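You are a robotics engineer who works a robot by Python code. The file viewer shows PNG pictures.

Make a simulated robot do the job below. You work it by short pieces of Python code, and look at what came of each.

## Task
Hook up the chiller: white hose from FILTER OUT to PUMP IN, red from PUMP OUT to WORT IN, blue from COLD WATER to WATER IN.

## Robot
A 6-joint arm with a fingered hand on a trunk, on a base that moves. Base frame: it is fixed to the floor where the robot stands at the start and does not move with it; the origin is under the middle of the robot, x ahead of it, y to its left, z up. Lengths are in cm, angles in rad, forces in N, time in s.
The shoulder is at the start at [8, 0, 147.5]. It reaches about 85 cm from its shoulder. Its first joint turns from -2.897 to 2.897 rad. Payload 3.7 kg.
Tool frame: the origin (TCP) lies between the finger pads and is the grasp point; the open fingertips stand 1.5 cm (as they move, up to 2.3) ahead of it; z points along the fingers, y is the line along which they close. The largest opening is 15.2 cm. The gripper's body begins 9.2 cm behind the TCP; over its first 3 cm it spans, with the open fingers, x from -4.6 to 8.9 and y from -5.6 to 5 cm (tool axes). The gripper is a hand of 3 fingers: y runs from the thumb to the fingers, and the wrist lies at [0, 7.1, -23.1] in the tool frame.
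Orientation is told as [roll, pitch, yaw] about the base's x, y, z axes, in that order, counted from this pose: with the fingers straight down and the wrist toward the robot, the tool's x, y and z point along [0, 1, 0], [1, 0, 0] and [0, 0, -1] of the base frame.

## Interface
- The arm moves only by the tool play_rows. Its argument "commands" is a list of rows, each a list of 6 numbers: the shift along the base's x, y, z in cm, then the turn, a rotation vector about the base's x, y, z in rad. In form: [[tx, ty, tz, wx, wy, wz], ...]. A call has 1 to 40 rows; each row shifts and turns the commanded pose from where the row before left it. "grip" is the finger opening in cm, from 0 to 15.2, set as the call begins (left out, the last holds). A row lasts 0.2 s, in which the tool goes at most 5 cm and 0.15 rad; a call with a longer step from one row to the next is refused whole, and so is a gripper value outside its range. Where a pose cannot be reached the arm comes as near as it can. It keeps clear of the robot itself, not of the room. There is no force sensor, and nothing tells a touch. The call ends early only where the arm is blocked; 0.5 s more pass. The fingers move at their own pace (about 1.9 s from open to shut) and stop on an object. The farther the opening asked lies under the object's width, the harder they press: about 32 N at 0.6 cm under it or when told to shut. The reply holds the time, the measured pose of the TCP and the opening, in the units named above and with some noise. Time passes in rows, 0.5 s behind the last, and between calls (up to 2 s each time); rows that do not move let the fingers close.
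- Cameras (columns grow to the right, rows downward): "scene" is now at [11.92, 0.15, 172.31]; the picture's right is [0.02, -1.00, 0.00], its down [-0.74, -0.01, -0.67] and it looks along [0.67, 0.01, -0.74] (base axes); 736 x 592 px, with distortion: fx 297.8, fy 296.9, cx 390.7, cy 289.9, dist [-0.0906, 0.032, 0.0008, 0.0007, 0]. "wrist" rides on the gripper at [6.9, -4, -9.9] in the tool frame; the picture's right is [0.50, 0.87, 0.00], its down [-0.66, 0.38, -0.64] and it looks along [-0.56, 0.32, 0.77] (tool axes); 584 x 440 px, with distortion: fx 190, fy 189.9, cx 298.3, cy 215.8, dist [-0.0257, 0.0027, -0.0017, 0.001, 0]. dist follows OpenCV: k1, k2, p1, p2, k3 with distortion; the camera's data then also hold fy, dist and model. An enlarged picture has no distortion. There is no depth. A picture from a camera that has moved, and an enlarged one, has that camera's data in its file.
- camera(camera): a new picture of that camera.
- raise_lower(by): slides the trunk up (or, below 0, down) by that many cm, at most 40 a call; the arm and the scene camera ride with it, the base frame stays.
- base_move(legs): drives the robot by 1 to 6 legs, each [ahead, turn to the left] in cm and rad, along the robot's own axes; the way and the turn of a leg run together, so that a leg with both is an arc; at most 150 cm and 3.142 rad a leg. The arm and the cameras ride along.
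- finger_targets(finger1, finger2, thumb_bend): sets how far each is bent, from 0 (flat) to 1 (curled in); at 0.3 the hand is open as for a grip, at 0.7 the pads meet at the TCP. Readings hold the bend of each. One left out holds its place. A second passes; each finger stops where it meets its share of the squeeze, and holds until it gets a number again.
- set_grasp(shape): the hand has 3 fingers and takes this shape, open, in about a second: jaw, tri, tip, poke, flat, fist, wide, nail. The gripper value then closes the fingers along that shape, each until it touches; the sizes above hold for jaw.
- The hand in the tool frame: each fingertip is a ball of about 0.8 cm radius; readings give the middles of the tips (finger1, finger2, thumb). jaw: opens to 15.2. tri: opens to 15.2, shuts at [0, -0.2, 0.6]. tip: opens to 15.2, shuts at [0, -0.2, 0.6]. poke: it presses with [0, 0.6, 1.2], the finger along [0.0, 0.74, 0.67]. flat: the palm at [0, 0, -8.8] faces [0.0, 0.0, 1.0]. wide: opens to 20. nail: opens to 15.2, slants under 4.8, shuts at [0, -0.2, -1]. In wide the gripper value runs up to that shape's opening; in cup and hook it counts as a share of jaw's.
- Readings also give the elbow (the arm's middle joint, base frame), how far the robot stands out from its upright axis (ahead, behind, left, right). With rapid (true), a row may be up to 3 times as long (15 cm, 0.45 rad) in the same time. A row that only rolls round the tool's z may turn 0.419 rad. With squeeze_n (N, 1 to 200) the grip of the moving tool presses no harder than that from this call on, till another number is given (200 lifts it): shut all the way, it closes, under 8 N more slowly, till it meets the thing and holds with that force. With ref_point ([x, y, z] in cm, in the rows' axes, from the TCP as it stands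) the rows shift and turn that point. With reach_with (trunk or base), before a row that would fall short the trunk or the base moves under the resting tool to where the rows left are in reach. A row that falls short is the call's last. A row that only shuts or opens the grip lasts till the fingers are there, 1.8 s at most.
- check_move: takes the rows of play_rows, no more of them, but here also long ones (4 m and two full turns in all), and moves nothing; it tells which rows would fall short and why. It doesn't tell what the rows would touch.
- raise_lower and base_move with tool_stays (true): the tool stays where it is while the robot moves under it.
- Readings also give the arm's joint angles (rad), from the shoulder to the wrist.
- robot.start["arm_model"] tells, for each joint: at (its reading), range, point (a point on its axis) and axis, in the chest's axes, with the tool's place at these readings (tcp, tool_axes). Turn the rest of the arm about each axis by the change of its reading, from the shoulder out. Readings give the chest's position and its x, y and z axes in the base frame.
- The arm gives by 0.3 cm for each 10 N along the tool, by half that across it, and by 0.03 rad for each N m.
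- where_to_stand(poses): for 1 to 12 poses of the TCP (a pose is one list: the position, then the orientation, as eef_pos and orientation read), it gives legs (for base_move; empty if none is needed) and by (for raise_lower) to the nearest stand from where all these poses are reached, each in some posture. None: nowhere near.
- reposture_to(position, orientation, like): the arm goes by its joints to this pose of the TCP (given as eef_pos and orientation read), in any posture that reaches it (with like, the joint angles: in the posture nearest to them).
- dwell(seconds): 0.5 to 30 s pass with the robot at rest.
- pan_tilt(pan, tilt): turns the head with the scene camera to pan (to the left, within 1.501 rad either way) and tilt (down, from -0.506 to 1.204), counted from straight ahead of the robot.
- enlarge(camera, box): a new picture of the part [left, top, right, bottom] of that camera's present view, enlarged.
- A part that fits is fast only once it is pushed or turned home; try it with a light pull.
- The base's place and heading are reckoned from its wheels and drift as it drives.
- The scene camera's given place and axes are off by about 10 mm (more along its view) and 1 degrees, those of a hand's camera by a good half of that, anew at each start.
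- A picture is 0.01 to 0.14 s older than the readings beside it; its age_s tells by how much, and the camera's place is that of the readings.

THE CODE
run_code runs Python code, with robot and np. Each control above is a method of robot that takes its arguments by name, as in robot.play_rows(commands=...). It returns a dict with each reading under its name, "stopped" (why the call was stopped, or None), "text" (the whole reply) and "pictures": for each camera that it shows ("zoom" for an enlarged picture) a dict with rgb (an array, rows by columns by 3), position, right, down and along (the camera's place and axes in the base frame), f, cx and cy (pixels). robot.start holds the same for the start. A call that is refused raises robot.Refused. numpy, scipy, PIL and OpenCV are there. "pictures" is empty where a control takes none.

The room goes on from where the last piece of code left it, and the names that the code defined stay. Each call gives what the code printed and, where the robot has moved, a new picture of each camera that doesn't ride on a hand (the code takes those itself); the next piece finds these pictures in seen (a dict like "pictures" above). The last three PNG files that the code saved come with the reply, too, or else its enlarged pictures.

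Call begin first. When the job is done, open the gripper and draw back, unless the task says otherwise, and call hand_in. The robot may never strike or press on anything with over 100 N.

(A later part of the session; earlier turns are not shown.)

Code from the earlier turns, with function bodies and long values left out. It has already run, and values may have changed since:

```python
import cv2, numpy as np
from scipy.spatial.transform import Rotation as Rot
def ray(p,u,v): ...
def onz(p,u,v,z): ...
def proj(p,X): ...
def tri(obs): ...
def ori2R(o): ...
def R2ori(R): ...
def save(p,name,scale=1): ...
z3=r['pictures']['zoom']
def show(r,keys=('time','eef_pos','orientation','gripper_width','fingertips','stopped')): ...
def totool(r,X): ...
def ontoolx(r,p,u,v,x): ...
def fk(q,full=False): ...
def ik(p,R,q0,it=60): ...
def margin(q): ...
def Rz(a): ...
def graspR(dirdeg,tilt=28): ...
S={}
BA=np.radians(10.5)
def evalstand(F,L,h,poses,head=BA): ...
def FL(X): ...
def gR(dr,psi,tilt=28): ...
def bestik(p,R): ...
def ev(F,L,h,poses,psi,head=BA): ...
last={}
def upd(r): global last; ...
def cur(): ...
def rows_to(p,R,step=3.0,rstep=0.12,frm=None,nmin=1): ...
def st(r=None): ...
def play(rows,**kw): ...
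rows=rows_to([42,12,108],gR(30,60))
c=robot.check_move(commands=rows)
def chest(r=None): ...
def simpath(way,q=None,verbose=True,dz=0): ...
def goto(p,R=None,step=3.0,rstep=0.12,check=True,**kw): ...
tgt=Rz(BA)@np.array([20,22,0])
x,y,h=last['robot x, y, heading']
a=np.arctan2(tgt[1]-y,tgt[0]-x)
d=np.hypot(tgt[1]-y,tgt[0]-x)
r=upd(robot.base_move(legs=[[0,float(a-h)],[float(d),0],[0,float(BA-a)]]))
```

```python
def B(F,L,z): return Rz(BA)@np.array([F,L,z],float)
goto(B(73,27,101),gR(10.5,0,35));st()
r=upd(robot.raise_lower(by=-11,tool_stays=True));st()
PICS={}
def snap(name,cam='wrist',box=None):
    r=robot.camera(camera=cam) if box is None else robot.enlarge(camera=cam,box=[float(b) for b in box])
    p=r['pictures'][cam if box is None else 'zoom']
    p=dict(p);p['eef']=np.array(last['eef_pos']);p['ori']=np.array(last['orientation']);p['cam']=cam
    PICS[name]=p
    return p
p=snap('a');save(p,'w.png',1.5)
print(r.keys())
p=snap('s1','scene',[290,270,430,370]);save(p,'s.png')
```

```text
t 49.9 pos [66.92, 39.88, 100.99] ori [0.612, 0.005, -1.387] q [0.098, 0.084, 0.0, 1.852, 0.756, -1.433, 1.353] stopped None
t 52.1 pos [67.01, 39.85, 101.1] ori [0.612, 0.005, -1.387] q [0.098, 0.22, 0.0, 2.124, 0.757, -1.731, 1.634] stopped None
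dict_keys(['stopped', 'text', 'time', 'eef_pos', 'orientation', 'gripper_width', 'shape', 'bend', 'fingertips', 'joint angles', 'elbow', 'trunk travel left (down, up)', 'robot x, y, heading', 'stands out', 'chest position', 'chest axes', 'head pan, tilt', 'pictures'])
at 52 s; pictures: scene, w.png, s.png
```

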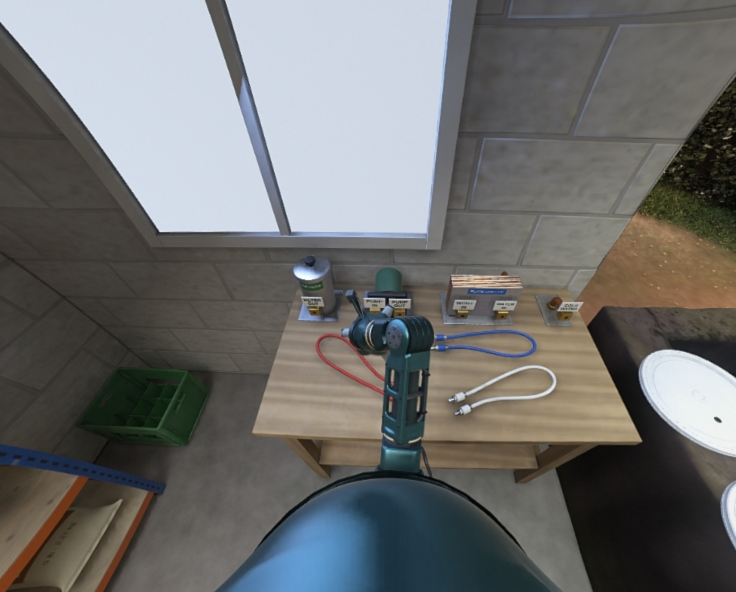

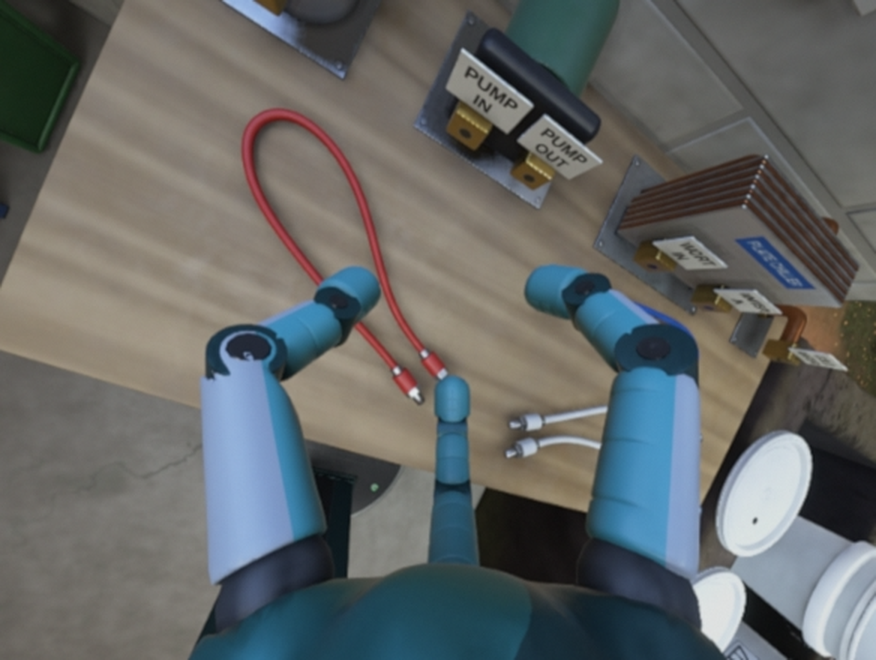

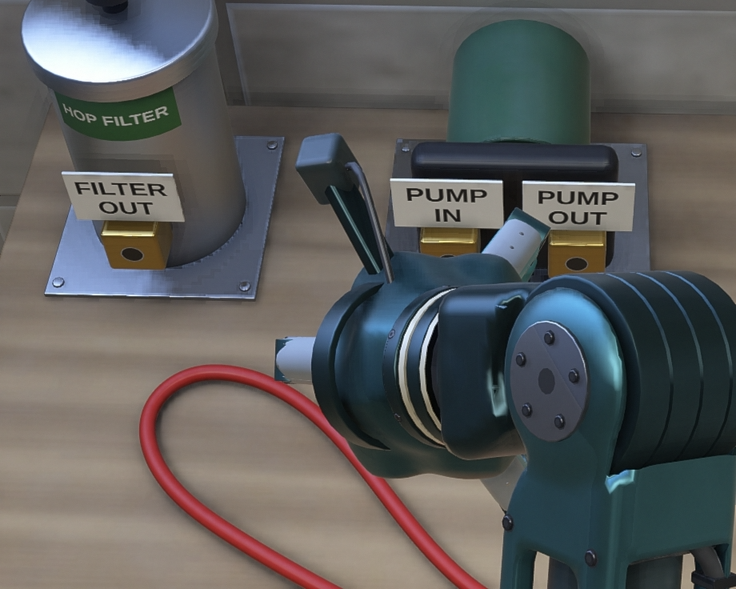

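```python
def projN(p,X):
    X=np.asarray(X,float)-p['position']
    z=X@p['along'];x=(X@p['right'])/z;y=(X@p['down'])/z
    f=p['f']; fy=p.get('fy',f)
    if p.get('dist') is not None:
        k1,k2,p1,p2,k3=p['dist']; r2=x*x+y*y; s=1+k1*r2+k2*r2*r2+k3*r2**3
        x,y=x*s+2*p1*x*y+p2*(r2+2*x*x), y*s+p1*(r2+2*y*y)+2*p2*x*y
    return np.stack([f*x+p['cx'],fy*y+p['cy']],-1)
def rectify(p,C,e1,e2,half=2.5,res=0.02,half2=None):
    half2=half2 or half
    a=np.arange(-half,half+1e-6,res);b=np.arange(-half2,half2+1e-6,res)
    X=C+a[None,:,None]*np.array(e1)+b[:,None,None]*np.array(e2)
    uv=projN(p,X).astype(np.float32)
    return cv2.remap(np.ascontiguousarray(p['rgb']),uv[...,0],uv[...,1],cv2.INTER_LINEAR)
def zoomat(name,X,cam='wrist',w=96,full=None):
    full=full or snap('_f',cam)
    u,v=proj(full,X);H,W=full['rgb'].shape[:2];h=w*H/W
    if (np.array(X)-full['position'])@full['along']<0 or not(5<u<W-5 and 5<v<H-5): return None
    l=min(max(u-w/2,0),W-w);t=min(max(v-h/2,0),H-h)
    return snap(name,cam,[l,t,l+w,t+h])
UP=np.array([0,0,1.])
eF=Rz(BA)@np.array([1,0,0.]);eL=Rz(BA)@np.array([0,1,0.])
def findhole(p,C,half=2.5,res=0.02):
    im=rectify(p,C,-eL,-UP,half,res).astype(np.float32)
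    g=cv2.GaussianBlur(im[...,0]-im[...,2],(0,0),1.5)
    n=int(1.05/res);yy,xx=np.mgrid[-n:n+1,-n:n+1]*res;rr=np.hypot(xx,yy)
    T=np.where(rr<0.68,-1.,1.).astype(np.float32);M=(rr<1.05).astype(np.float32)
    T=(T-(T*M).sum()/M.sum())*M
    sc=cv2.filter2D(g,-1,T,borderType=cv2.BORDER_REPLICATE)/M.sum()
    j,i=np.unravel_index(sc.argmax(),sc.shape)
    # edge refinement
    c=np.array([i,j],float)
    for it in range(2):
        ang=np.linspace(0,2*np.pi,72,endpoint=False);rad=np.arange(0.35,1.05,0.01)
        mx=(c[0]+np.cos(ang)[:,None]*rad/res).astype(np.float32);my=(c[1]+np.sin(ang)[:,None]*rad/res).astype(np.float32)
        pr=cv2.remap(g,mx,my,cv2.INTER_LINEAR);d=np.gradient(cv2.GaussianBlur(pr,(9,1),2),axis=1)
        re=rad[d.argmax(1)];P=np.c_[c[0]*res+re*np.cos(ang),c[1]*res+re*np.sin(ang)]
        ok=np.ones(72,bool)
        for k in range(4):
            A=np.c_[2*P,np.ones(72)];s=np.linalg.lstsq(A[ok],(P**2).sum(1)[ok],rcond=None)[0];R_=np.sqrt(s[2]+s[0]**2+s[1]**2)
            e=np.abs(np.linalg.norm(P-s[:2],axis=1)-R_);ok=e<max(0.04,2.5*np.median(e))
        c=s[:2]/res
    X=C+(s[0]-half)*(-eL)+(s[1]-half)*(-UP)
    vis=im.astype(np.uint8).copy();cv2.circle(vis,(int(c[0]),int(c[1])),int(R_/res),(0,255,0),1)
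    return X,R_,float(sc.max()),float(np.median(e)),vis
s1=PICS['s1'];a=PICS['a']
print(tri([(s1,576,264),(a,530/1.5,181/1.5)]))
for i in range(3):
    p=snap('t');print(p['position'],p['along'])
full=snap('_f');vs=[]
for n in ['PI','PO','WO']:
    p=zoomat('z'+n,S[n],full=full);X,R_,sc,e,vis=findhole(p,S[n]);print(n,X,R_,sc,e);vs.append(vis)
save(np.hstack(vs),'h.png');save(PICS['zPI'],'w.png')
```

```text
(array([81.216, 37.214, 90.095]), [0.07, 0.07])
[ 66.06  43.8  113.08] [ 0.042 -0.316 -0.948]
[ 66.06  43.8  113.08] [ 0.042 -0.316 -0.948]
[ 66.06  43.8  113.08] [ 0.042 -0.316 -0.948]
PI [80.814 43.803 89.172] 0.6046634611329932 18.365121841430664 0.005128675453987153
PO [82.217 37.067 88.873] 0.6214432159826124 20.65428924560547 0.008520643425282026
WO [85.371 19.394 88.913] 0.3830460526186708 20.20649528503418 0.012831827768452764
at 52 s; pictures: h.png, w.png
```

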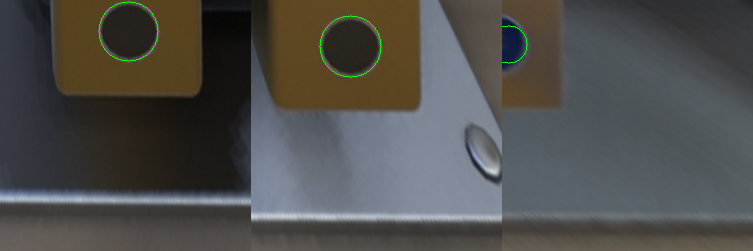

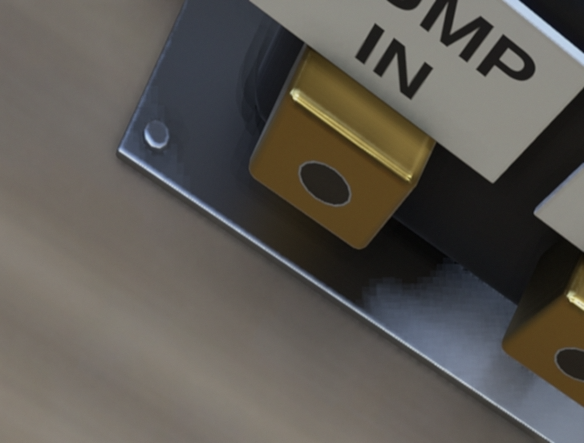

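```python
for n,uv in dict(FO=(54,183),PI=(224,164),PO=(288,155),WO=(453,135),WA=(555,121),CW=(716,100)).items():
    S[n]=onz(z3,*uv,90)
off=np.array([81.216,37.214,90.095])-S['PO']
for n in S: S[n]=S[n]+off; print(n,S[n],FL(S[n]))
OBS=[]
def observe(tag,names,show=True):
    full=snap(tag);vs=[]
    for n in names:
        p=zoomat(tag+n,S[n],full=full)
        if p is None: continue
        X,R_,sc,e,vis=findhole(p,S[n])
        good=(0.5<R_<0.72) and e<0.02 and sc>8
        vis=cv2.resize(vis,(150,150));cv2.putText(vis,tag+n+('' if good else ' X'),(2,12),0,0.45,(255,255,255),1);vs.append(vis)
        if good: OBS.append(dict(n=n,p=p,uv=projN(p,X),R=R_,tag=tag,X=X))
        print(tag,n,FL(X),round(R_,3),round(sc,1),round(e,3),good)
    return vs
def grid(vs,k=8):
    vs=list(vs)
    while len(vs)%k: vs.append(np.zeros_like(vs[0]))
    return np.vstack([np.hstack(vs[i:i+k]) for i in range(0,len(vs),k)])
VS=observe('a',['PI','PO','WO'])
poses=[(B(74,40,96),gR(10.5,0,45)),(B(76,46,92),gR(10.5,30,35)),(B(77,38,92),gR(10.5,60,30)),(B(76,26,92),gR(10.5,60,35))]
simpath(poses)
```

```text
FO [76.687 62.812 90.095] [86.85  47.785 90.095]
PI [79.754 44.294 90.095] [86.491 29.019 90.095]
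PO [81.216 37.214 90.095] [86.638 21.79  90.095]
WO [84.598 18.332 90.095] [86.522  2.608 90.095]
WA [87.019  6.298 90.095] [86.71  -9.666 90.095]
CW [ 90.794 -13.372  90.095] [ 86.837 -29.694  90.095]
a PI [86.491 28.522 90.743] 0.568 17.7 0.004 True
a PO [86.638 22.092 90.453] 0.58 19.3 0.009 True
a WO [86.522  5.04  90.442] 0.378 6.4 0.008 False
   [65.5 52.8 96. ] [-0.318  0.098  0.     1.962  0.484 -1.178  1.631] minmargin 0.38 sing 1.18 True
   [66.3 59.1 92. ] [-0.413  0.382  0.     1.573  0.449 -1.512  1.364] minmargin 0.5 sing 1.26 True
   [68.8 51.4 92. ] [-0.254  0.485  0.     1.482  0.371 -1.953  0.845] minmargin 0.05 sing 1.61 True
   [70.  39.4 92. ] [ 0.019  0.348  0.     1.686  0.366 -2.026  0.579] minmargin -0.02 sing 1.97 True
at 52 s; pictures: 074_zoom.png, 075_zoom.png, 076_zoom.png
```

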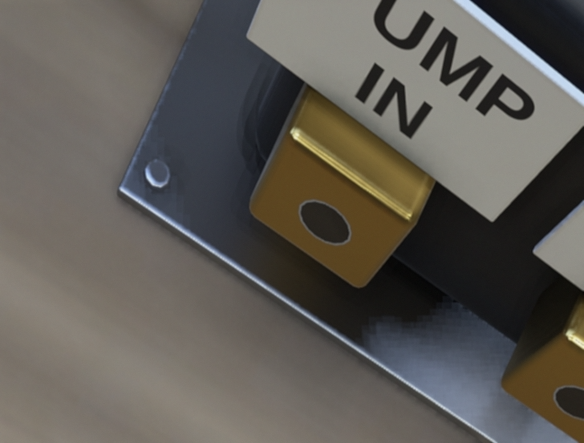

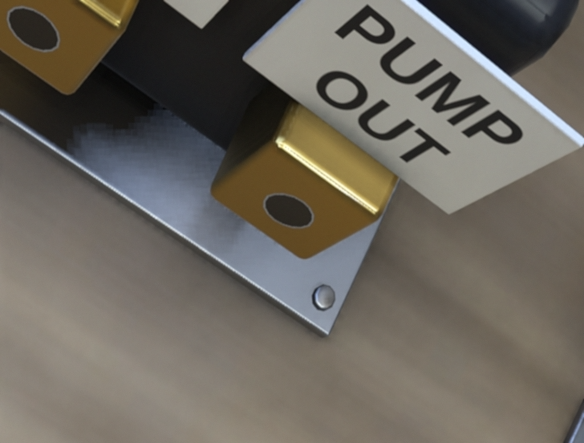

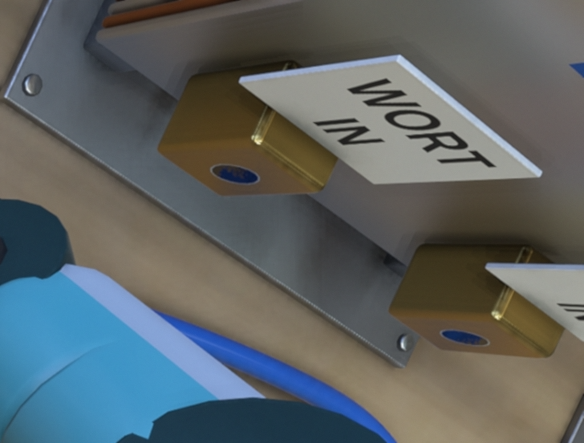

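```python
S['WO']=B(86.5,4.5,90.4)
poses=[('b',B(74,40,96),gR(10.5,0,45)),('c',B(76,46,92),gR(10.5,30,35)),('d',B(77,41,91),gR(10.5,60,35)),('e',B(76,26,92),gR(10.5,45,40)),('f',B(77,14,92),gR(10.5,20,40)),('g',B(76,18,96),gR(25,-20,35)),('h',B(77,32,93),gR(-5,-10,30)),('i',B(77,50,94),gR(0,-10,30)),('j',B(72,34,100),gR(10.5,30,55))]
simpath([(p,R) for _,p,R in poses])
for tag,p,R in poses:
    goto(p,R);upd(robot.dwell(seconds=0.5))
    VS+=observe(tag,['FO','PI','PO','WO'])
save(grid(VS),'h.png')
```

```text
[65.5 52.8 96. ] [-0.318  0.098  0.     1.962  0.484 -1.178  1.631] minmargin 0.38 sing 1.18 True
   [66.3 59.1 92. ] [-0.413  0.382  0.     1.573  0.449 -1.512  1.364] minmargin 0.5 sing 1.26 True
   [68.2 54.3 91. ] [-0.333  0.444  0.     1.489  0.323 -1.821  0.866] minmargin 0.19 sing 1.58 True
   [70.  39.4 92. ] [ 0.059  0.258  0.     1.764  0.499 -1.846  0.752] minmargin 0.16 sing 1.83 True
   [73.2 27.8 92. ] [ 0.415  0.303  0.     1.631  0.77  -1.771  0.811] minmargin 0.18 sing 1.77 True
   [71.4 31.5 96. ] [ 0.416  0.289  0.     1.743  1.038 -1.683  1.367] minmargin 0.24 sing 1.68 True
   [69.9 45.5 93. ] [-0.155  0.211  0.     1.811  0.406 -1.194  2.008] minmargin 0.43 sing 1.19 True
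   [66.6 63.2 94. ] [-0.557  0.404  0.     1.554  0.153 -1.052  2.295] minmargin 0.71 sing 1.05 True
   [ 64.6  46.6 100. ] [-0.175  0.044  0.     2.19   0.481 -1.577  1.11 ] minmargin 0.38 sing 1.12 True
b FO [86.85  47.093 89.296] 0.572 18.8 0.003 True
b PI [86.491 31.174 89.716] 0.49 15.5 0.046 False
b PO [86.638 23.868 87.911] 0.454 7.8 0.024 False
b WO [86.5    2.849 92.591] 0.458 10.6 0.031 False
c FO [86.85  48.928 89.316] 0.544 17.8 0.004 True
c PI [86.491 28.14  89.616] 0.787 8.3 0.139 False
c PO [86.638 21.314 88.652] 0.688 3.8 0.085 False
c WO [86.5    2.518 90.255] 0.627 1.1 0.075 False
d FO [86.85 47.99 88.84] 0.545 18.5 0.005 True
d PI [86.491 26.941 89.163] 0.528 16.6 0.009 True
d PO [86.638 22.766 89.063] 0.8 7.0 0.133 False
d WO [86.5    6.131 91.76 ] 0.669 10.1 0.058 False
e PI [86.491 28.916 89.043] 0.55 18.0 0.002 True
e PO [86.638 21.979 91.308] 0.673 19.5 0.178 False
e WO [86.5    6.606 89.064] 0.555 11.3 0.01 True
f PO [86.638 19.671 89.378] 0.541 18.2 0.006 True
f WO [86.5    5.891 89.553] 0.762 20.7 0.11 False
g PI [86.491 27.339 90.524] 0.644 16.2 0.163 False
g PO [86.638 19.919 90.762] 0.536 17.2 0.004 True
g WO [86.5    4.622 90.901] 0.548 9.4 0.01 True
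h FO [86.85  45.971 90.052] 0.755 22.6 0.111 False
h PI [86.491 30.362 91.302] 0.496 12.8 0.005 False
h PO [86.638 23.745 89.133] 0.732 7.1 0.086 False
h WO [86.5    2.221 90.751] 0.416 4.3 0.029 False
i FO [86.85  49.588 91.206] 0.508 13.4 0.003 True
i PI [86.491 30.335 91.731] 0.515 8.8 0.014 True
i PO [86.638 20.409 89.234] 0.703 4.8 0.092 False
j FO [86.85  46.292 89.194] 0.589 21.4 0.001 True
j PI [86.491 29.921 89.492] 0.591 19.9 0.008 True
j PO [86.638 23.169 89.342] 0.602 22.6 0.008 True
j WO [86.5    6.004 89.42 ] 0.621 14.2 0.012 True
at 71 s; pictures: scene, h.png
```

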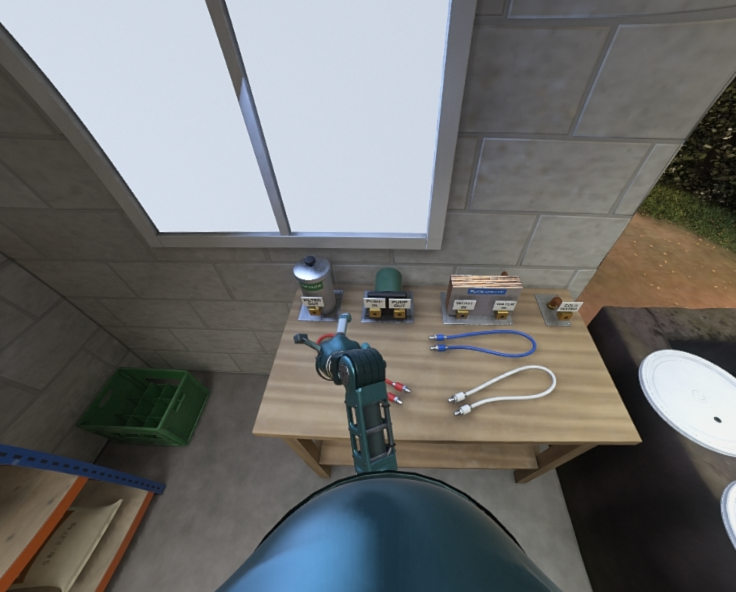

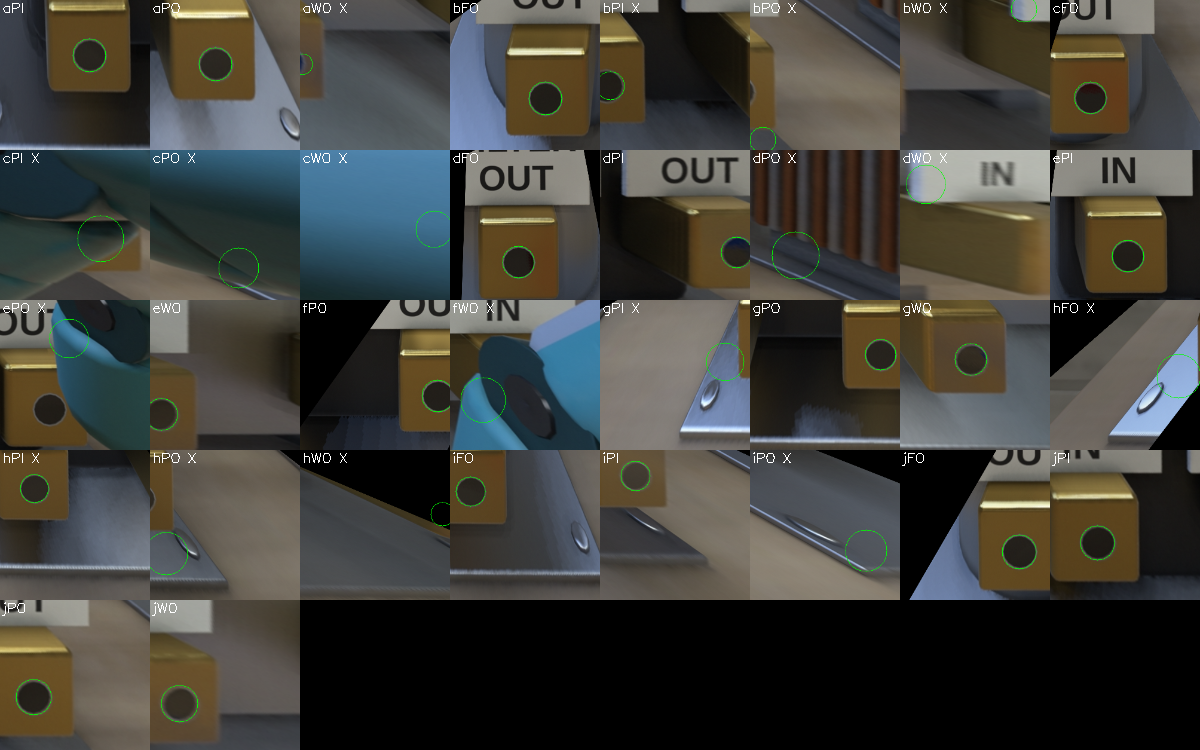

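```python
from scipy.optimize import least_squares
for n in ['FO','PI','PO','WO']:
    o=[(k['p'],*k['uv']) for k in OBS if k['n']==n and (k['tag'],n)!=('d','PI')]
    X,e=tri(o);S[n]=X;print(n,FL(X),e)
OBS=[];VS=[]
for tag in 'abcdefghij':
    for n in ['FO','PI','PO','WO']:
        for key in [tag+n]+[tag+m for m in ['FO','PI','PO','WO'] if m!=n]:
            if key not in PICS: continue
            p=PICS[key];u,v=proj(p,S[n])
            if not(30<u<554 and 30<v<410): continue
            X,R_,sc,e,vis=findhole(p,S[n],half=1.6)
            if 0.5<R_<0.72 and e<0.02 and sc>8:
                OBS.append(dict(n=n,p=p,uv=projN(p,X),R=R_,tag=tag,X=X));print(tag,n,FL(X),round(R_,3),round(e,3));break
def corr(p,x):
    # correction in the camera's own axes
    Rc=np.array([p['right'],p['down'],p['along']]).T
    U_,_,V_=np.linalg.svd(Rc);Rc=U_@V_
    q=dict(p);q['position']=np.array(p['position'])+Rc@x[:3]
    Rn=Rc@Rot.from_rotvec(x[3:6]).as_matrix();q['right'],q['down'],q['along']=Rn.T
    if len(x)>6:
        q['f']=p['f']*(1+x[6])
        if 'fy' in p:q['fy']=p['fy']*(1+x[6])
    return q
names=['FO','PI','PO','WO']
def res(v):
    out=[]
    for k in OBS:
        X=v[6+3*names.index(k['n']):][:3]
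        o,d=ray(corr(k['p'],v[:6]),*k['uv']);w=X-o;out+=list(w-d*(w@d))
    return np.r_[np.array(out)/0.05,v[:3]/0.6,v[3:6]/0.012]
sol=least_squares(res,np.r_[np.zeros(6),np.concatenate([S[n] for n in names])],loss='soft_l1')
HE=sol.x[:6];print(HE,np.sqrt(np.diag(np.linalg.inv(sol.jac.T@sol.jac)))[:9])
for i,n in enumerate(names): S[n]=sol.x[6+3*i:9+3*i];print(n,FL(S[n]))
print(np.linalg.norm(res(sol.x)[:-6].reshape(-1,3),axis=1)*0.05)
```

```text
FO [90.025 47.804 86.015] [0.42, 0.19, 0.58, 0.88, 0.68]
PI [86.964 28.818 89.522] [0.48, 0.67, 1.03, 0.97]
PO [89.816 19.949 85.694] [0.32, 0.36, 0.26, 0.44]
WO [89.18   1.208 86.748] [0.28, 0.35, 0.07]
a PI [86.964 28.435 89.964] 0.587 0.004
a PO [89.816 20.019 85.205] 0.714 0.006
b FO [90.025 47.736 85.377] 0.693 0.003
b PO [89.816 20.564 85.59 ] 0.71 0.01
c FO [90.025 47.937 86.248] 0.673 0.003
d FO [90.025 47.75  86.704] 0.657 0.004
e PI [86.964 28.761 88.672] 0.567 0.003
e PO [89.816 20.302 86.437] 0.674 0.005
e WO [89.18   1.81  86.967] 0.676 0.013
f PO [89.816 19.602 85.829] 0.683 0.004
g PO [89.816 19.996 85.166] 0.705 0.005
g WO [89.18   0.598 86.155] 0.693 0.013
h PI [86.964 30.087 90.399] 0.52 0.006
h WO [89.18   1.319 85.9  ] 0.666 0.011
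i FO [90.025 48.483 85.167] 0.708 0.008
i PI [86.964 28.971 90.814] 0.538 0.019
j FO [90.025 47.104 86.138] 0.68 0.0
j PI [86.964 29.66  89.037] 0.606 0.005
j PO [89.816 20.369 86.275] 0.696 0.006
j WO [89.18   1.346 86.825] 0.702 0.016
[-0.035 -1.117 -0.787  0.002 -0.013 -0.002] [0.134 0.125 0.108 0.002 0.004 0.003 0.119 0.061 0.145]
FO [91.523 48.953 85.25 ]
PI [90.141 29.202 86.527]
PO [91.165 20.894 85.282]
WO [90.837  0.532 85.393]
[0.172 0.208 0.02  0.093 0.044 0.037 0.274 0.053 0.049 0.04  0.063 0.016
 0.361 0.083 0.037 3.747 0.036 0.367 0.046 0.041]
at 71 s; pictures: none, as the robot has not moved
```

```python
def redetect(tags,names,HE):
    O=[];vs=[]
    for tag in tags:
        for n in names:
            for key in [tag+n]+[tag+m for m in S if m!=n]:
                if key not in PICS: continue
                p=PICS[key];pc=corr(p,HE);u,v=proj(pc,S[n])
                if not(30<u<554 and 30<v<410): continue
                X,R_,sc,e,vis=findhole(pc,S[n],half=1.6)
                if 0.55<R_<0.8 and e<0.02 and sc>8:
                    O.append(dict(n=n,p=p,uv=projN(pc,X),R=R_,tag=tag,X=X));print(tag,n,FL(X),round(R_,3),round(e,3))
                    cv2.putText(vis,tag+n,(2,12),0,0.45,(255,255,255),1);vs.append(vis);break
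    return O,vs
S['PI']=B(91.2,28.7,85.3)
OBS,vs=redetect('abcdefghij',names,HE);save(grid(vs),'h.png')
sol=least_squares(res,np.r_[np.zeros(6),np.concatenate([S[n] for n in names])],loss='soft_l1')
HE=sol.x[:6];print(HE,np.sqrt(np.diag(np.linalg.inv(sol.jac.T@sol.jac)))[:9])
for i,n in enumerate(names): S[n]=sol.x[6+3*i:9+3*i];print(n,FL(S[n]))
for k,e in zip(OBS,res(sol.x)[:-6].reshape(-1,3)*0.05): print(k['tag'],k['n'],FL(e))
for t in 'abcdefghij':
    p=PICS[t];R=ori2R(p['ori']);print(t,R.T@(p['position']-p['eef']),R.T@p['along'],R.T@p['right'])
```

```text
a PI [91.2   28.91  84.976] 0.729 0.002
a PO [91.165 20.836 84.888] 0.734 0.006
b FO [91.523 48.938 85.234] 0.721 0.001
b PI [91.2   29.038 85.443] 0.721 0.009
b PO [91.165 21.037 85.407] 0.728 0.008
c FO [91.523 48.963 85.312] 0.719 0.002
d FO [91.523 48.99  85.264] 0.716 0.005
d PI [91.2   29.127 85.42 ] 0.72 0.01
d PO [91.165 21.079 85.395] 0.721 0.01
e PI [91.2   28.851 85.326] 0.718 0.003
e PO [91.165 20.833 85.287] 0.722 0.008
e WO [90.837  0.45  85.398] 0.739 0.011
f PO [91.165 20.869 85.327] 0.72 0.001
g PI [91.2   28.881 85.235] 0.719 0.001
g PO [91.165 20.885 85.155] 0.726 0.005
g WO [90.837  0.51  85.39 ] 0.728 0.014
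h PI [91.2   28.885 85.279] 0.72 0.009
h PO [91.165 20.829 85.157] 0.731 0.01
h WO [90.837  0.573 85.321] 0.687 0.009
i FO [91.523 48.96  85.175] 0.725 0.005
i PI [91.2   29.109 85.382] 0.733 0.017
i PO [91.165 21.025 85.286] 0.742 0.018
j FO [91.523 48.921 85.236] 0.719 0.001
j PI [91.2   28.977 85.359] 0.724 0.006
j PO [91.165 20.95  85.329] 0.729 0.009
j WO [90.837  0.603 85.445] 0.743 0.016
[-0.231 -1.099 -0.935  0.002 -0.009  0.004] [0.072 0.096 0.069 0.002 0.002 0.002 0.102 0.043 0.117]
FO [91.546 48.988 85.292]
PI [91.2   28.911 85.358]
PO [91.054 20.921 85.414]
WO [90.732  0.37  85.436]
a PI [ 0.129 -0.018  0.08 ]
a PO [ 0.129 -0.02   0.085]
b FO [-0.003  0.013 -0.   ]
b PI [-0.035 -0.004 -0.025]
b PO [-0.034  0.004 -0.03 ]
c FO [-0.012  0.013 -0.017]
d FO [ 0.004 -0.028  0.008]
d PI [-0.028 -0.014 -0.018]
d PO [-0.019 -0.014  0.002]
e PI [0.018 0.043 0.005]
e PO [0.041 0.04  0.014]
e WO [ 0.041  0.028 -0.013]
f PO [-0.034 -0.011 -0.03 ]
g PI [-0.001  0.019  0.006]
g PO [-0.001  0.026 -0.   ]
g WO [-0.03  -0.011 -0.008]
h PI [-0.011 -0.013 -0.002]
h PO [-0.007 -0.012  0.005]
h WO [-0.001  0.003 -0.006]
i FO [ 0.023 -0.016  0.015]
i PI [ 0.007  0.017 -0.014]
i PO [ 0.005  0.018 -0.025]
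j FO [-0.01   0.016 -0.006]
j PI [-0.012 -0.041  0.011]
j PO [-0.008 -0.033  0.022]
j WO [-0.004 -0.019  0.029]
a [ 6.697 -4.117 -9.911] [-0.557  0.323  0.765] [ 0.5    0.866 -0.002]
b [ 6.822 -4.032 -9.976] [-0.556  0.323  0.766] [ 0.501  0.866 -0.002]
c [ 7.062 -4.144 -9.911] [-0.555  0.322  0.767] [ 0.501  0.865 -0.001]
d [ 7.134 -3.994 -9.9  ] [-0.558  0.322  0.765] [0.5   0.866 0.001]
e [  6.837  -3.943 -10.   ] [-0.558  0.319  0.766] [0.5   0.866 0.003]
f [  6.977  -4.008 -10.023] [-0.558  0.32   0.766] [0.5   0.866 0.002]
g [ 6.948 -4.072 -9.948] [-0.558  0.322  0.765] [ 0.499  0.866 -0.001]
h [ 6.825 -4.01  -9.889] [-0.556  0.32   0.767] [ 0.499  0.867 -0.   ]
i [ 6.867 -4.112 -9.996] [-0.556  0.323  0.766] [ 0.501  0.866 -0.002]
j [  6.943  -4.175 -10.048] [-0.557  0.323  0.765] [ 0.501  0.865 -0.   ]
at 71 s; pictures: h.png
```

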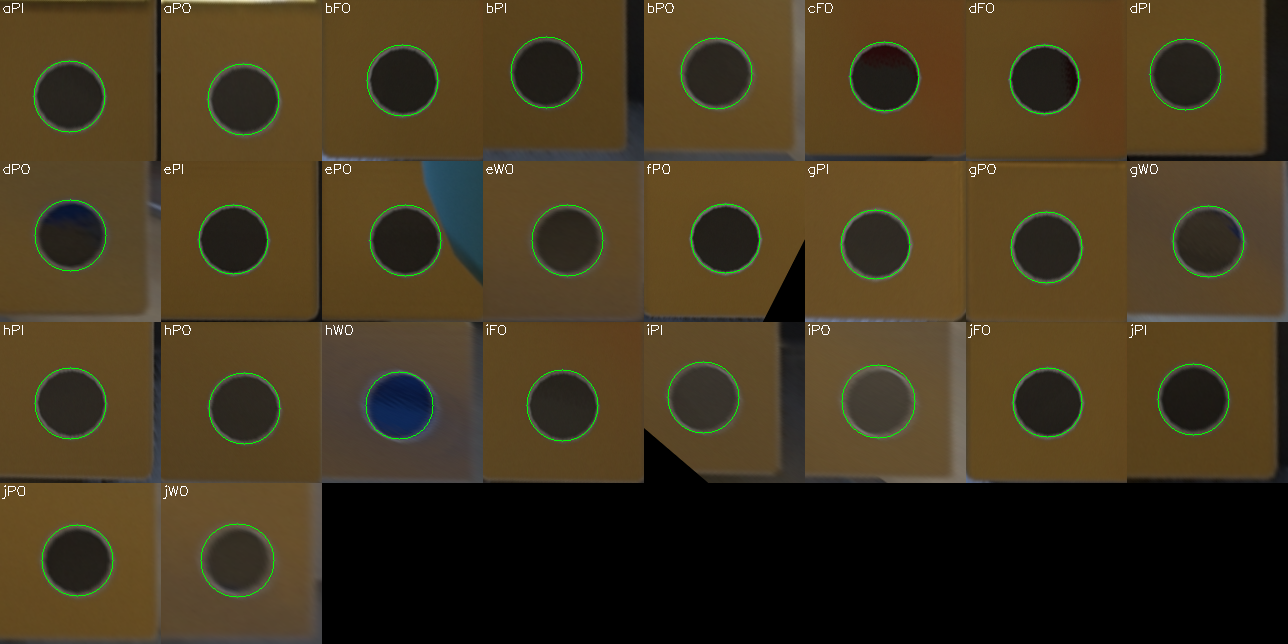

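```python
CAMP=np.array([6.93,-4.0,-9.95])
_r=np.array([0.5,0.8660,0]);_a=np.array([-0.5567,0.3214,0.7660]);CAMR=np.array([_r,np.cross(_a,_r),_a]).T
def toolpose(p):
    Rc=np.array([p['right'],p['down'],p['along']]).T;U_,_,V_=np.linalg.svd(Rc);Rc=U_@V_
    R=Rc@CAMR.T
    return np.array(p['position'])-R@CAMP,R
def drawball(im,p,X,r,col=(255,0,0)):
    d=X-p['position'];D=np.linalg.norm(d);d/=D;e1=np.cross(d,[0.3,0.2,1]);e1/=np.linalg.norm(e1);e2=np.cross(d,e1)
    a=np.linspace(0,2*np.pi,40);P=projN(p,X+r*(np.cos(a)[:,None]*e1+np.sin(a)[:,None]*e2))
    cv2.polylines(im,[(P*16).astype(np.int32)],True,col,1,cv2.LINE_AA,4)
p=snap('t','wrist',[200,150,420,315]);tp,R=toolpose(p);im=p['rgb'].copy()
for f in [(3.98,2.3,0.62),(-3.98,2.3,0.62),(0,-4.6,0.6)]:
    drawball(im,corr(p,HE),tp+R@np.array(f),0.8,(255,0,0));drawball(im,p,tp+R@np.array(f),0.8,(255,255,0))
save(im,'w.png',1.5)
ds=[]
for i in range(6):
    upd(robot.dwell(seconds=0.5));p=snap('t');tp,R=toolpose(p);print(last['eef_pos'],last['orientation'],tp,R2ori(R))
poses=[(B(66,14,92),gR(40,40,25)),(B(62,8,89),gR(90,60,20)),(B(62,6,86),gR(122,60,28))]
simpath(poses)
```

```text
[64.94, 46.61, 99.93] [0.89, -0.421, -1.064] [64.791 46.726 99.935] [ 0.889 -0.423 -1.064]
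[64.94, 46.62, 99.93] [0.89, -0.421, -1.064] [64.79  46.725 99.935] [ 0.888 -0.423 -1.064]
[64.94, 46.62, 99.92] [0.89, -0.421, -1.064] [64.789 46.724 99.934] [ 0.888 -0.423 -1.064]
[64.94, 46.62, 99.92] [0.89, -0.421, -1.064] [64.789 46.724 99.924] [ 0.888 -0.423 -1.064]
[64.94, 46.62, 99.92] [0.89, -0.421, -1.064] [64.789 46.724 99.934] [ 0.888 -0.423 -1.064]
[64.94, 46.62, 99.93] [0.89, -0.421, -1.064] [64.79  46.725 99.935] [ 0.888 -0.423 -1.064]
   [62.3 25.8 92. ] [ 0.439  0.334  0.     1.726  0.416 -2.474  0.092] minmargin -0.47 sing 1.73 True
   [59.5 19.2 89. ] [ 0.453  0.364  0.     1.596 -0.419 -2.18  -1.567] minmargin -0.49 sing 2.18 True
   [59.9 17.2 86. ] [ 0.494  0.447  0.     1.324 -0.352 -1.872 -2.073] minmargin -0.11 sing 1.87 True
at 74 s; pictures: scene, w.png
```

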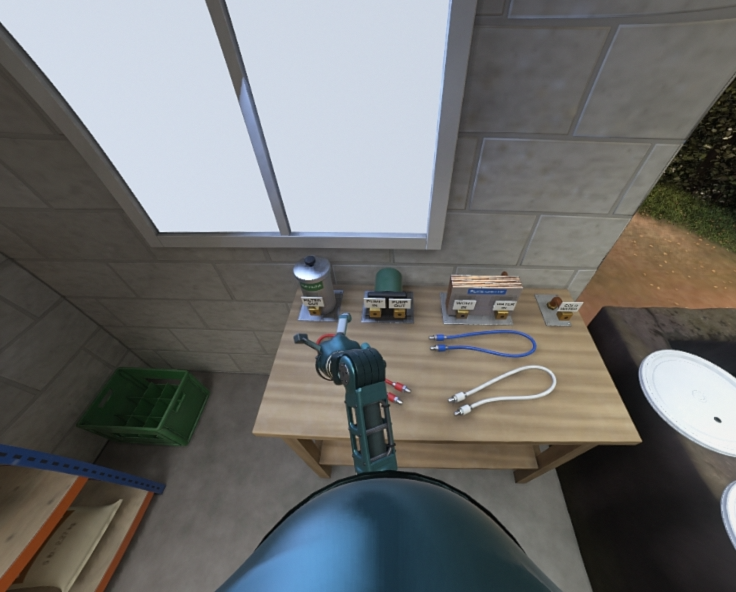

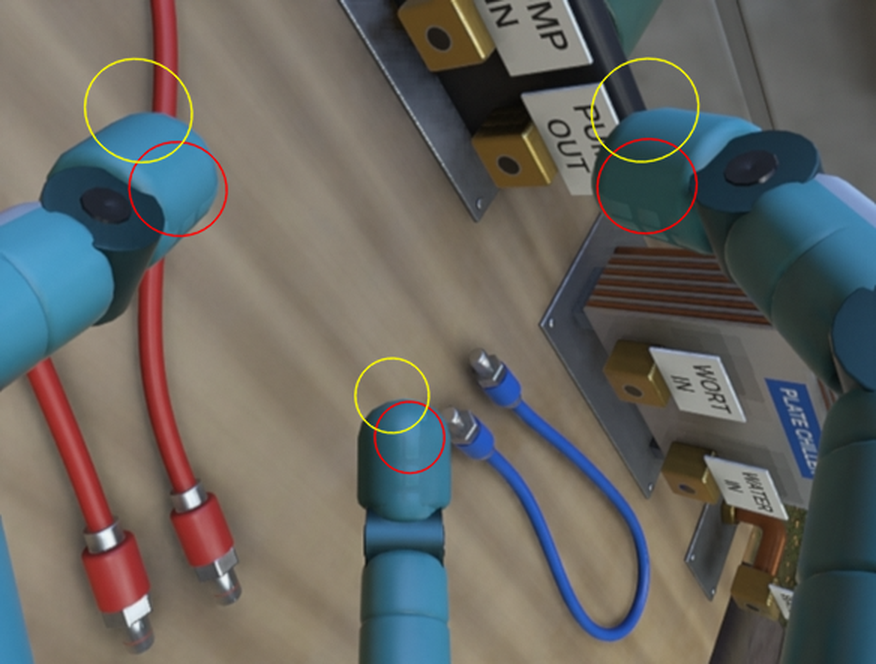

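```python
def wsnap(name,X=None,w=96):
    if X is None: p=snap(name)
    else:
        full=corr(snap('_f'),HE);p=zoomat(name,X,full=full,w=w)
        if p is None: return None
    q=corr(p,HE);q['tool']=toolpose(p);PICS[name+'_c']=q
    return q
poses=[('k',B(62,14,92),gR(0,0,35)),('l',B(58,4,90),gR(0,0,35)),('m',B(62,-2,90),gR(20,0,35))]
simpath([(p,R) for _,p,R in poses])
WP=B(66,6,80.5);ims=[]
for t,p,R in poses:
    goto(p,R);upd(robot.dwell(seconds=0.5))
    wsnap(t);q=wsnap(t+'z',WP,130);ims.append(q['rgb'])
save(np.hstack(ims),'w.png');save(PICS['l'],'w2.png')
```

```text
[58.4 25.1 92. ] [ 0.605 -0.14   0.     2.17   0.882 -1.715  1.218] minmargin 0.29 sing 1.57 True
   [56.3 14.5 90. ] [ 0.991 -0.033  0.     1.981  0.966 -1.949  0.933] minmargin 0.06 sing 1.78 True
   [61.3  9.3 90. ] [ 1.007  0.325  0.     1.508  0.924 -2.166  0.599] minmargin -0.16 sing 2.04 True
CHECK: would fall short: row 1, 2, 3 (row 1: joint 5 at its end (1 is at the shoulder); short by 0.5 cm and 0.017 rad; the last pose is in reach with the trunk moved by 10.0 cm; with reach_with the robot looks for a place from which the rows are in reach)
fingertips at the last pose, as now bent (base frame): [[65.5, 8.5, 91.8], [59.3, 6.2, 87.3], [60.0, 13.9, 89.5]]
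Traceback (most recent call last):
  File "code20", line 13, in <module>
    goto(p,R);upd(robot.dwell(seconds=0.5))
    ~~~~^^^^^
  File "code11", line 21, in goto
    if w and str(w).startswith('row'): print('CHECK:',c['text']); raise RuntimeError('short')
                                                                  ^^^^^^^^^^^^^^^^^^^^^^^^^^^
RuntimeError: short
at 78 s; pictures: scene, 164_zoom.png, 170_zoom.png
```

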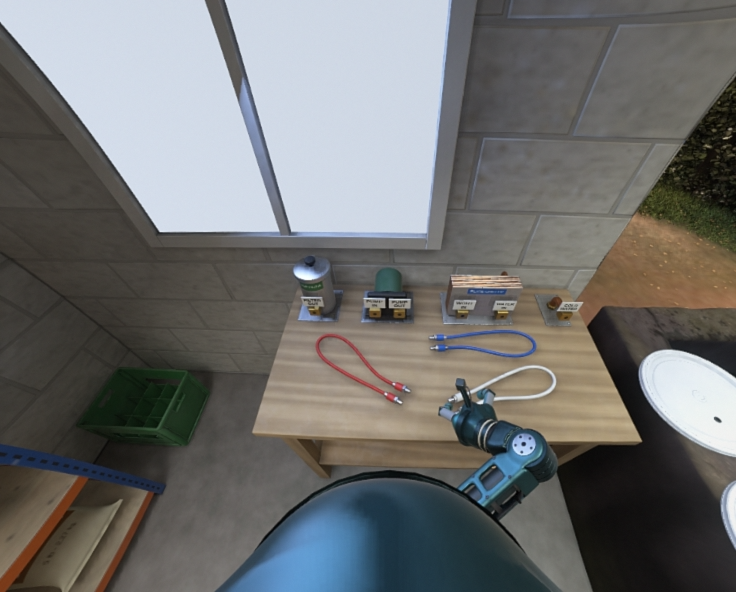

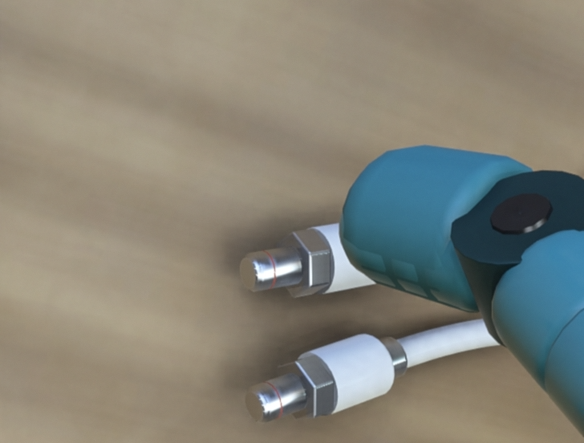

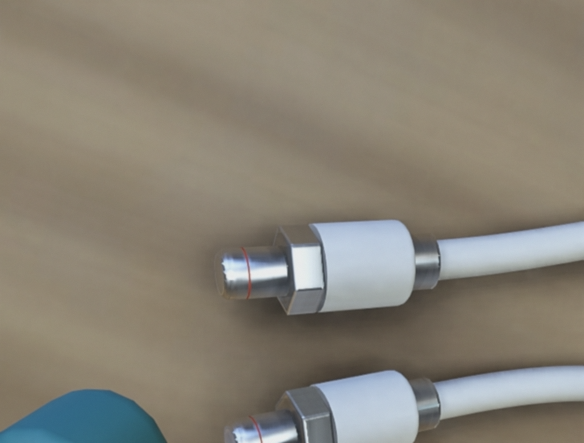

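```python
upd(robot.raise_lower(by=9,tool_stays=True));st()
X,e=tri([(PICS['kz_c'],248,273),(PICS['lz_c'],220,274)]);print(FL(X),e)
WP=X+B(-1,-2.5,0)
poses=[('m',B(58,-2,87),gR(10,0,30)),('n',B(58,6,86),gR(10,30,30)),('o',B(64,10,87),gR(10,0,20))]
simpath([(p,R) for _,p,R in poses])
ims=[wsnap('l2z',WP,110)['rgb']]
for t,p,R in poses:
    goto(p,R);upd(robot.dwell(seconds=0.5))
    wsnap(t);q=wsnap(t+'z',WP,130);ims.append(q['rgb'])
save(grid(ims,2),'w.png')
```

```text
t 80.0 pos [56.4, 14.64, 89.79] ori [0.611, 0.001, -1.57] q [0.981, -0.054, 0.0, 1.667, 0.89, -1.74, 0.658] stopped None
[64.045  7.553 81.66 ] [0.03, 0.03]
   [57.4  8.6 87. ] [ 1.054  0.214  0.     1.267  0.761 -1.868  0.431] minmargin 0.14 sing 1.8 True
   [55.9 16.5 86. ] [ 0.822  0.044  0.     1.518  0.511 -1.894  0.172] minmargin 0.11 sing 1.88 True
   [61.1 21.5 87. ] [ 0.62   0.133  0.     1.442  0.757 -1.719  0.908] minmargin 0.13 sing 1.72 True
at 85 s; pictures: scene, w.png
```

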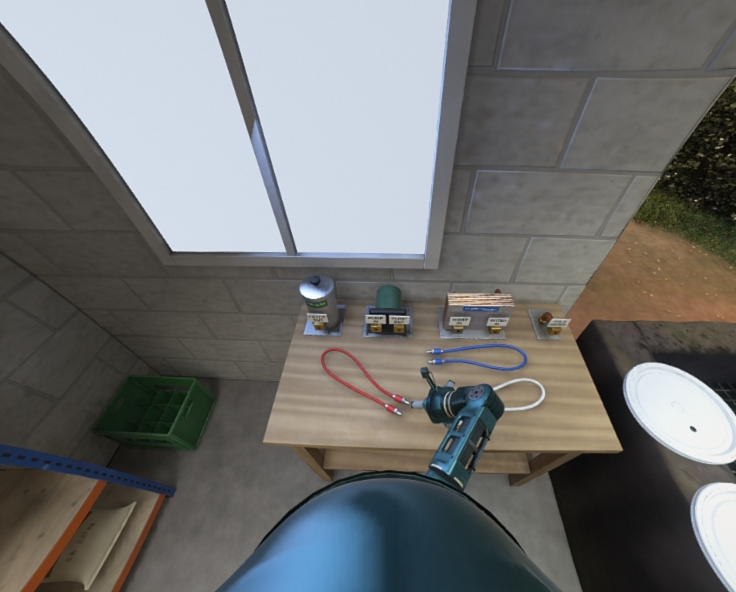

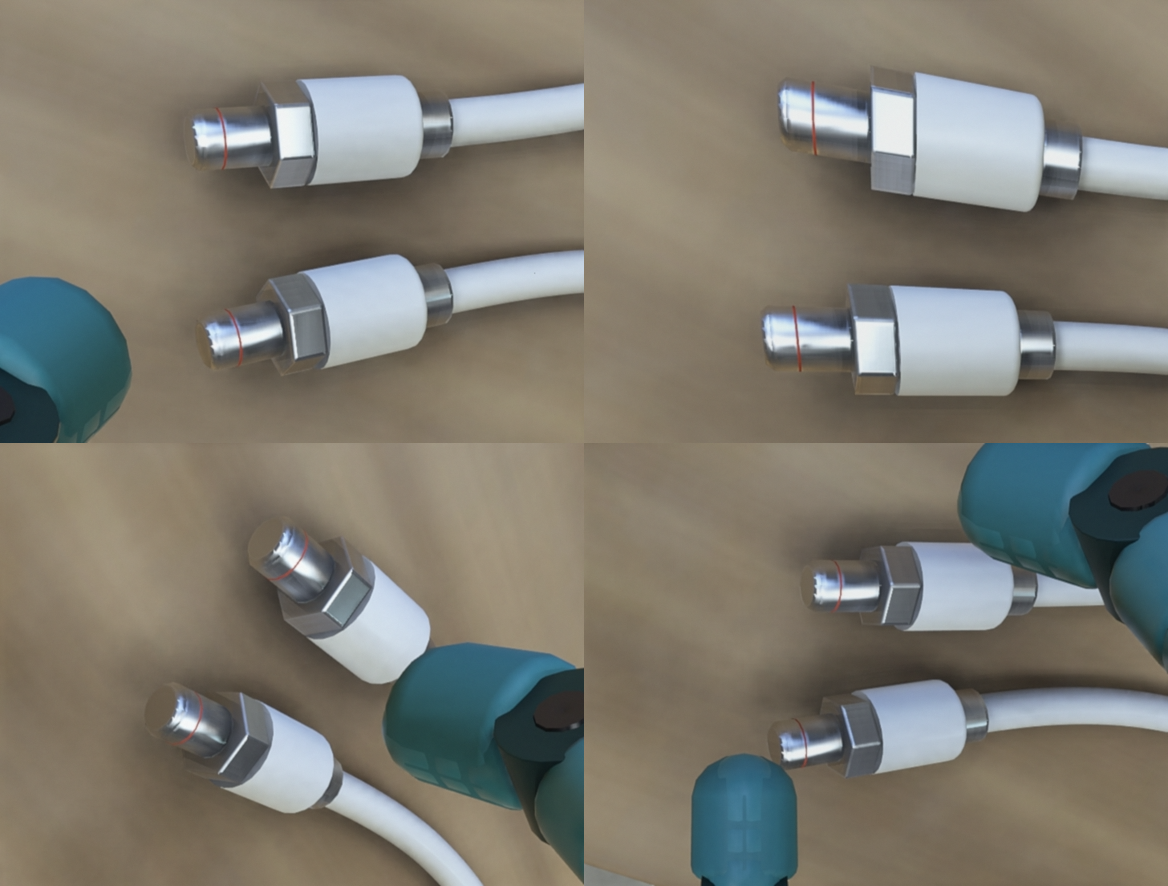

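```python
m=PICS['mz_c'];l=PICS['l2z_c']
pts={}
for n,a,b in [('far ring',(230.5,118),(220,138.5)),('far slv',(331,133.5),(302,132.5)),('far fer',(496.5,166),(449,122)),('near ring',(213.5,339.5),(232,338.5)),('near slv',(311,340.5),(310,320.5)),('near fer',(471,347),(448,290))]:
    X,e=tri([(m,*a),(l,*b)]);pts[n]=X;print(n,FL(X),e)
DIM=dict(rs=0.63,sr=0.6,s1=2.6,R=1.1,s2=5.1,rf=0.68,s3=5.8)
def frame(d):
    e1=np.cross(UP,d);e1/=np.linalg.norm(e1);return e1,np.cross(d,e1)
def dirv(yaw,pit): return np.array([np.cos(yaw)*np.cos(pit),np.sin(yaw)*np.cos(pit),np.sin(pit)])
def plugpts(p,T,d,D=None):
    "model edge points: list of (3D point, 3D point pushed outward of the sleeve, kind)"
    D=D or DIM;c=np.array(p['position'])-T;ca=c@d;cp=c-ca*d;rho=np.linalg.norm(cp);u=cp/rho;v=np.cross(d,u)
    P=[];Q=[];K=[]
    def ring(s,r,a): return T-s*d+r*(np.cos(a)*u+np.sin(a)*v)
    a0=np.arccos(D['R']/rho)
    for sg in (1,-1):
        for s in np.linspace(D['s1']+0.15,D['s2']-0.45,14):
            P.append(ring(s,D['R'],sg*a0));Q.append(ring(s,D['R']+0.05,sg*a0));K.append(0)
    for a in np.linspace(-1.25,1.25,17):
        P.append(ring(D['s1'],D['R'],a));Q.append(ring(D['s1']-0.05,D['R'],a));K.append(1)
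    for a in np.linspace(-1.3,1.3,17):
        P.append(ring(D['sr'],D['rs'],a));Q.append(ring(D['sr']-0.05,D['rs'],a));K.append(2)
    return np.array(P),np.array(Q),np.array(K)
def chan(p,col):
    im=cv2.GaussianBlur(p['rgb'].astype(np.float32),(0,0),0.8);r,g,b=im[...,0],im[...,1],im[...,2]
    sl={'w':b,'r':2*(r-g),'b':2*(b-g)}[col]
    teal=cv2.dilate(((g-r>22)&(g>0.62*b)).astype(np.uint8),np.ones((5,5),np.uint8))
    return sl,r-g,teal
def fitplug(views,T,d,col,free=(),search=(14,8,5,3),prior=None,verbose=True):
    x=np.r_[T,np.arctan2(d[1],d[0]),np.arcsin(d[2]),[DIM[k] for k in free]]
    CH=[chan(p,col) for p in views]
    def un(x): 
        D=dict(DIM);D.update(zip(free,x[5:]));return x[:3],dirv(x[3],x[4]),D
    for W in search:
        M=[]
        for p,(sl,rd,teal) in zip(views,CH):
            P,Q,K=plugpts(p,*un(x));a=projN(p,P);n=projN(p,Q)-a
            t=np.gradient(a,axis=0)
            for k in (0,14,28,45): t[k]=a[k+1]-a[k]
            for k in (13,27,44,61): t[k]=a[k]-a[k-1]
            nn=np.c_[t[:,1],-t[:,0]];nn/=np.linalg.norm(nn,axis=1)[:,None];nn*=np.sign((nn*n).sum(1))[:,None]
            ts=np.arange(-W,W+.01,0.25);mx=(a[:,0,None]+nn[:,0,None]*ts).astype(np.float32);my=(a[:,1,None]+nn[:,1,None]*ts).astype(np.float32)
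            g=-np.gradient(cv2.GaussianBlur(cv2.remap(sl,mx,my,cv2.INTER_LINEAR,borderMode=cv2.BORDER_REPLICATE),(9,1),2),axis=1)*4
            rr=cv2.GaussianBlur(cv2.remap(rd,mx,my,cv2.INTER_LINEAR,borderMode=cv2.BORDER_REPLICATE),(9,1),2)
            sc=np.where(K[:,None]==2,(rr-np.median(rr,axis=1)[:,None])*0.6,g);j=sc.argmax(1);best=sc.max(1)
            tgt=a+nn*ts[j][:,None];H_,W_=sl.shape
            ins=(tgt[:,0]>2)&(tgt[:,0]<W_-3)&(tgt[:,1]>2)&(tgt[:,1]<H_-3)
            tl=teal[np.clip(tgt[:,1].astype(int),0,H_-1),np.clip(tgt[:,0].astype(int),0,W_-1)]>0
            ok=ins&~tl&(best>5)&(j>0)&(j<len(ts)-1)
            M.append((tgt,nn,ok))
        def rs(x):
            out=[]
            for p,(tgt,nn,ok) in zip(views,M):
                P,Q,K=plugpts(p,*un(x));out.append(((projN(p,P)-tgt)*nn).sum(1)[ok])
            if prior is not None: out.append(prior(*un(x)[:2]))
            return np.concatenate(out)
        so=least_squares(rs,x,loss='cauchy',f_scale=max(0.7,W/5));x=so.x
    T,d,D=un(x)
    cov=np.linalg.pinv(so.jac.T@so.jac)
    if verbose: print('tip',FL(T),'yaw',round(np.degrees(x[3]),2),'pitch',round(np.degrees(x[4]),2),'med res',round(np.median(np.abs(so.fun)),2),'n',len(so.fun),'sd',np.sqrt(np.diag(cov))[:5],{k:round(D[k],3) for k in free})
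    vis=[]
    for p,(tgt,nn,ok) in zip(views,M):
        im=drawplug(p,T,d,D)
        for t in tgt[ok]: cv2.circle(im,(int(round(t[0])),int(round(t[1]))),1,(255,255,0),-1)
        vis.append(im)
    return T,d,D,vis
def drawplug(p,T,d,D=None,im=None,col=(0,255,0)):
    D=D or DIM;im=p['rgb'].copy() if im is None else im;e1,e2=frame(d);a=np.linspace(0,2*np.pi,48)
    for s,r in [(0,D['rs']-0.12),(D['sr'],D['rs']),(D['s1'],D['R']),(D['s2']-0.2,D['R']),(D['s3'],D['rf'])]:
        P=projN(p,T-s*d+r*(np.cos(a)[:,None]*e1+np.sin(a)[:,None]*e2));cv2.polylines(im,[(P*16).astype(np.int32)],True,col,1,cv2.LINE_AA,4)
    return im
views=[PICS[k+'_c'] for k in ['l2z','mz','nz','oz']]
PL={}
for w in ['far','near']:
    d=pts[w+' ring']-pts[w+' fer'];print(np.linalg.norm(d),np.linalg.norm(pts[w+' ring']-pts[w+' slv']));d/=np.linalg.norm(d)
    T,d,D,vis=fitplug(views,pts[w+' ring']+0.6*d,d,'w',free=('rs','s1','R'));PL[w]=(T,d);save(grid(vis,2),w+'.png')
```

```text
far ring [64.317  6.852 81.184] [0.01, 0.01]
far slv [65.039  5.184 80.912] [0.01, 0.01]
far fer [66.222  2.044 80.826] [0.06, 0.06]
near ring [60.409  5.696 81.459] [0.0, 0.0]
near slv [61.232  4.081 81.075] [0.0, 0.0]
near fer [62.686  1.065 80.784] [0.06, 0.06]
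5.184084203425537 1.8371373447907708
tip [64.112  7.435 81.145] yaw 122.22 pitch 4.34 med res 0.43 n 234 sd [0.01  0.006 0.028 0.004 0.012] {'rs': np.float64(0.567), 's1': np.float64(2.41), 'R': np.float64(1.058)}
5.20430057192128 1.8520813368013866
tip [60.174  6.244 81.471] yaw 126.38 pitch 5.61 med res 0.91 n 228 sd [0.01  0.008 0.033 0.003 0.009] {'rs': np.float64(0.58), 's1': np.float64(2.411), 'R': np.float64(1.037)}
at 85 s; pictures: far.png, near.png
```

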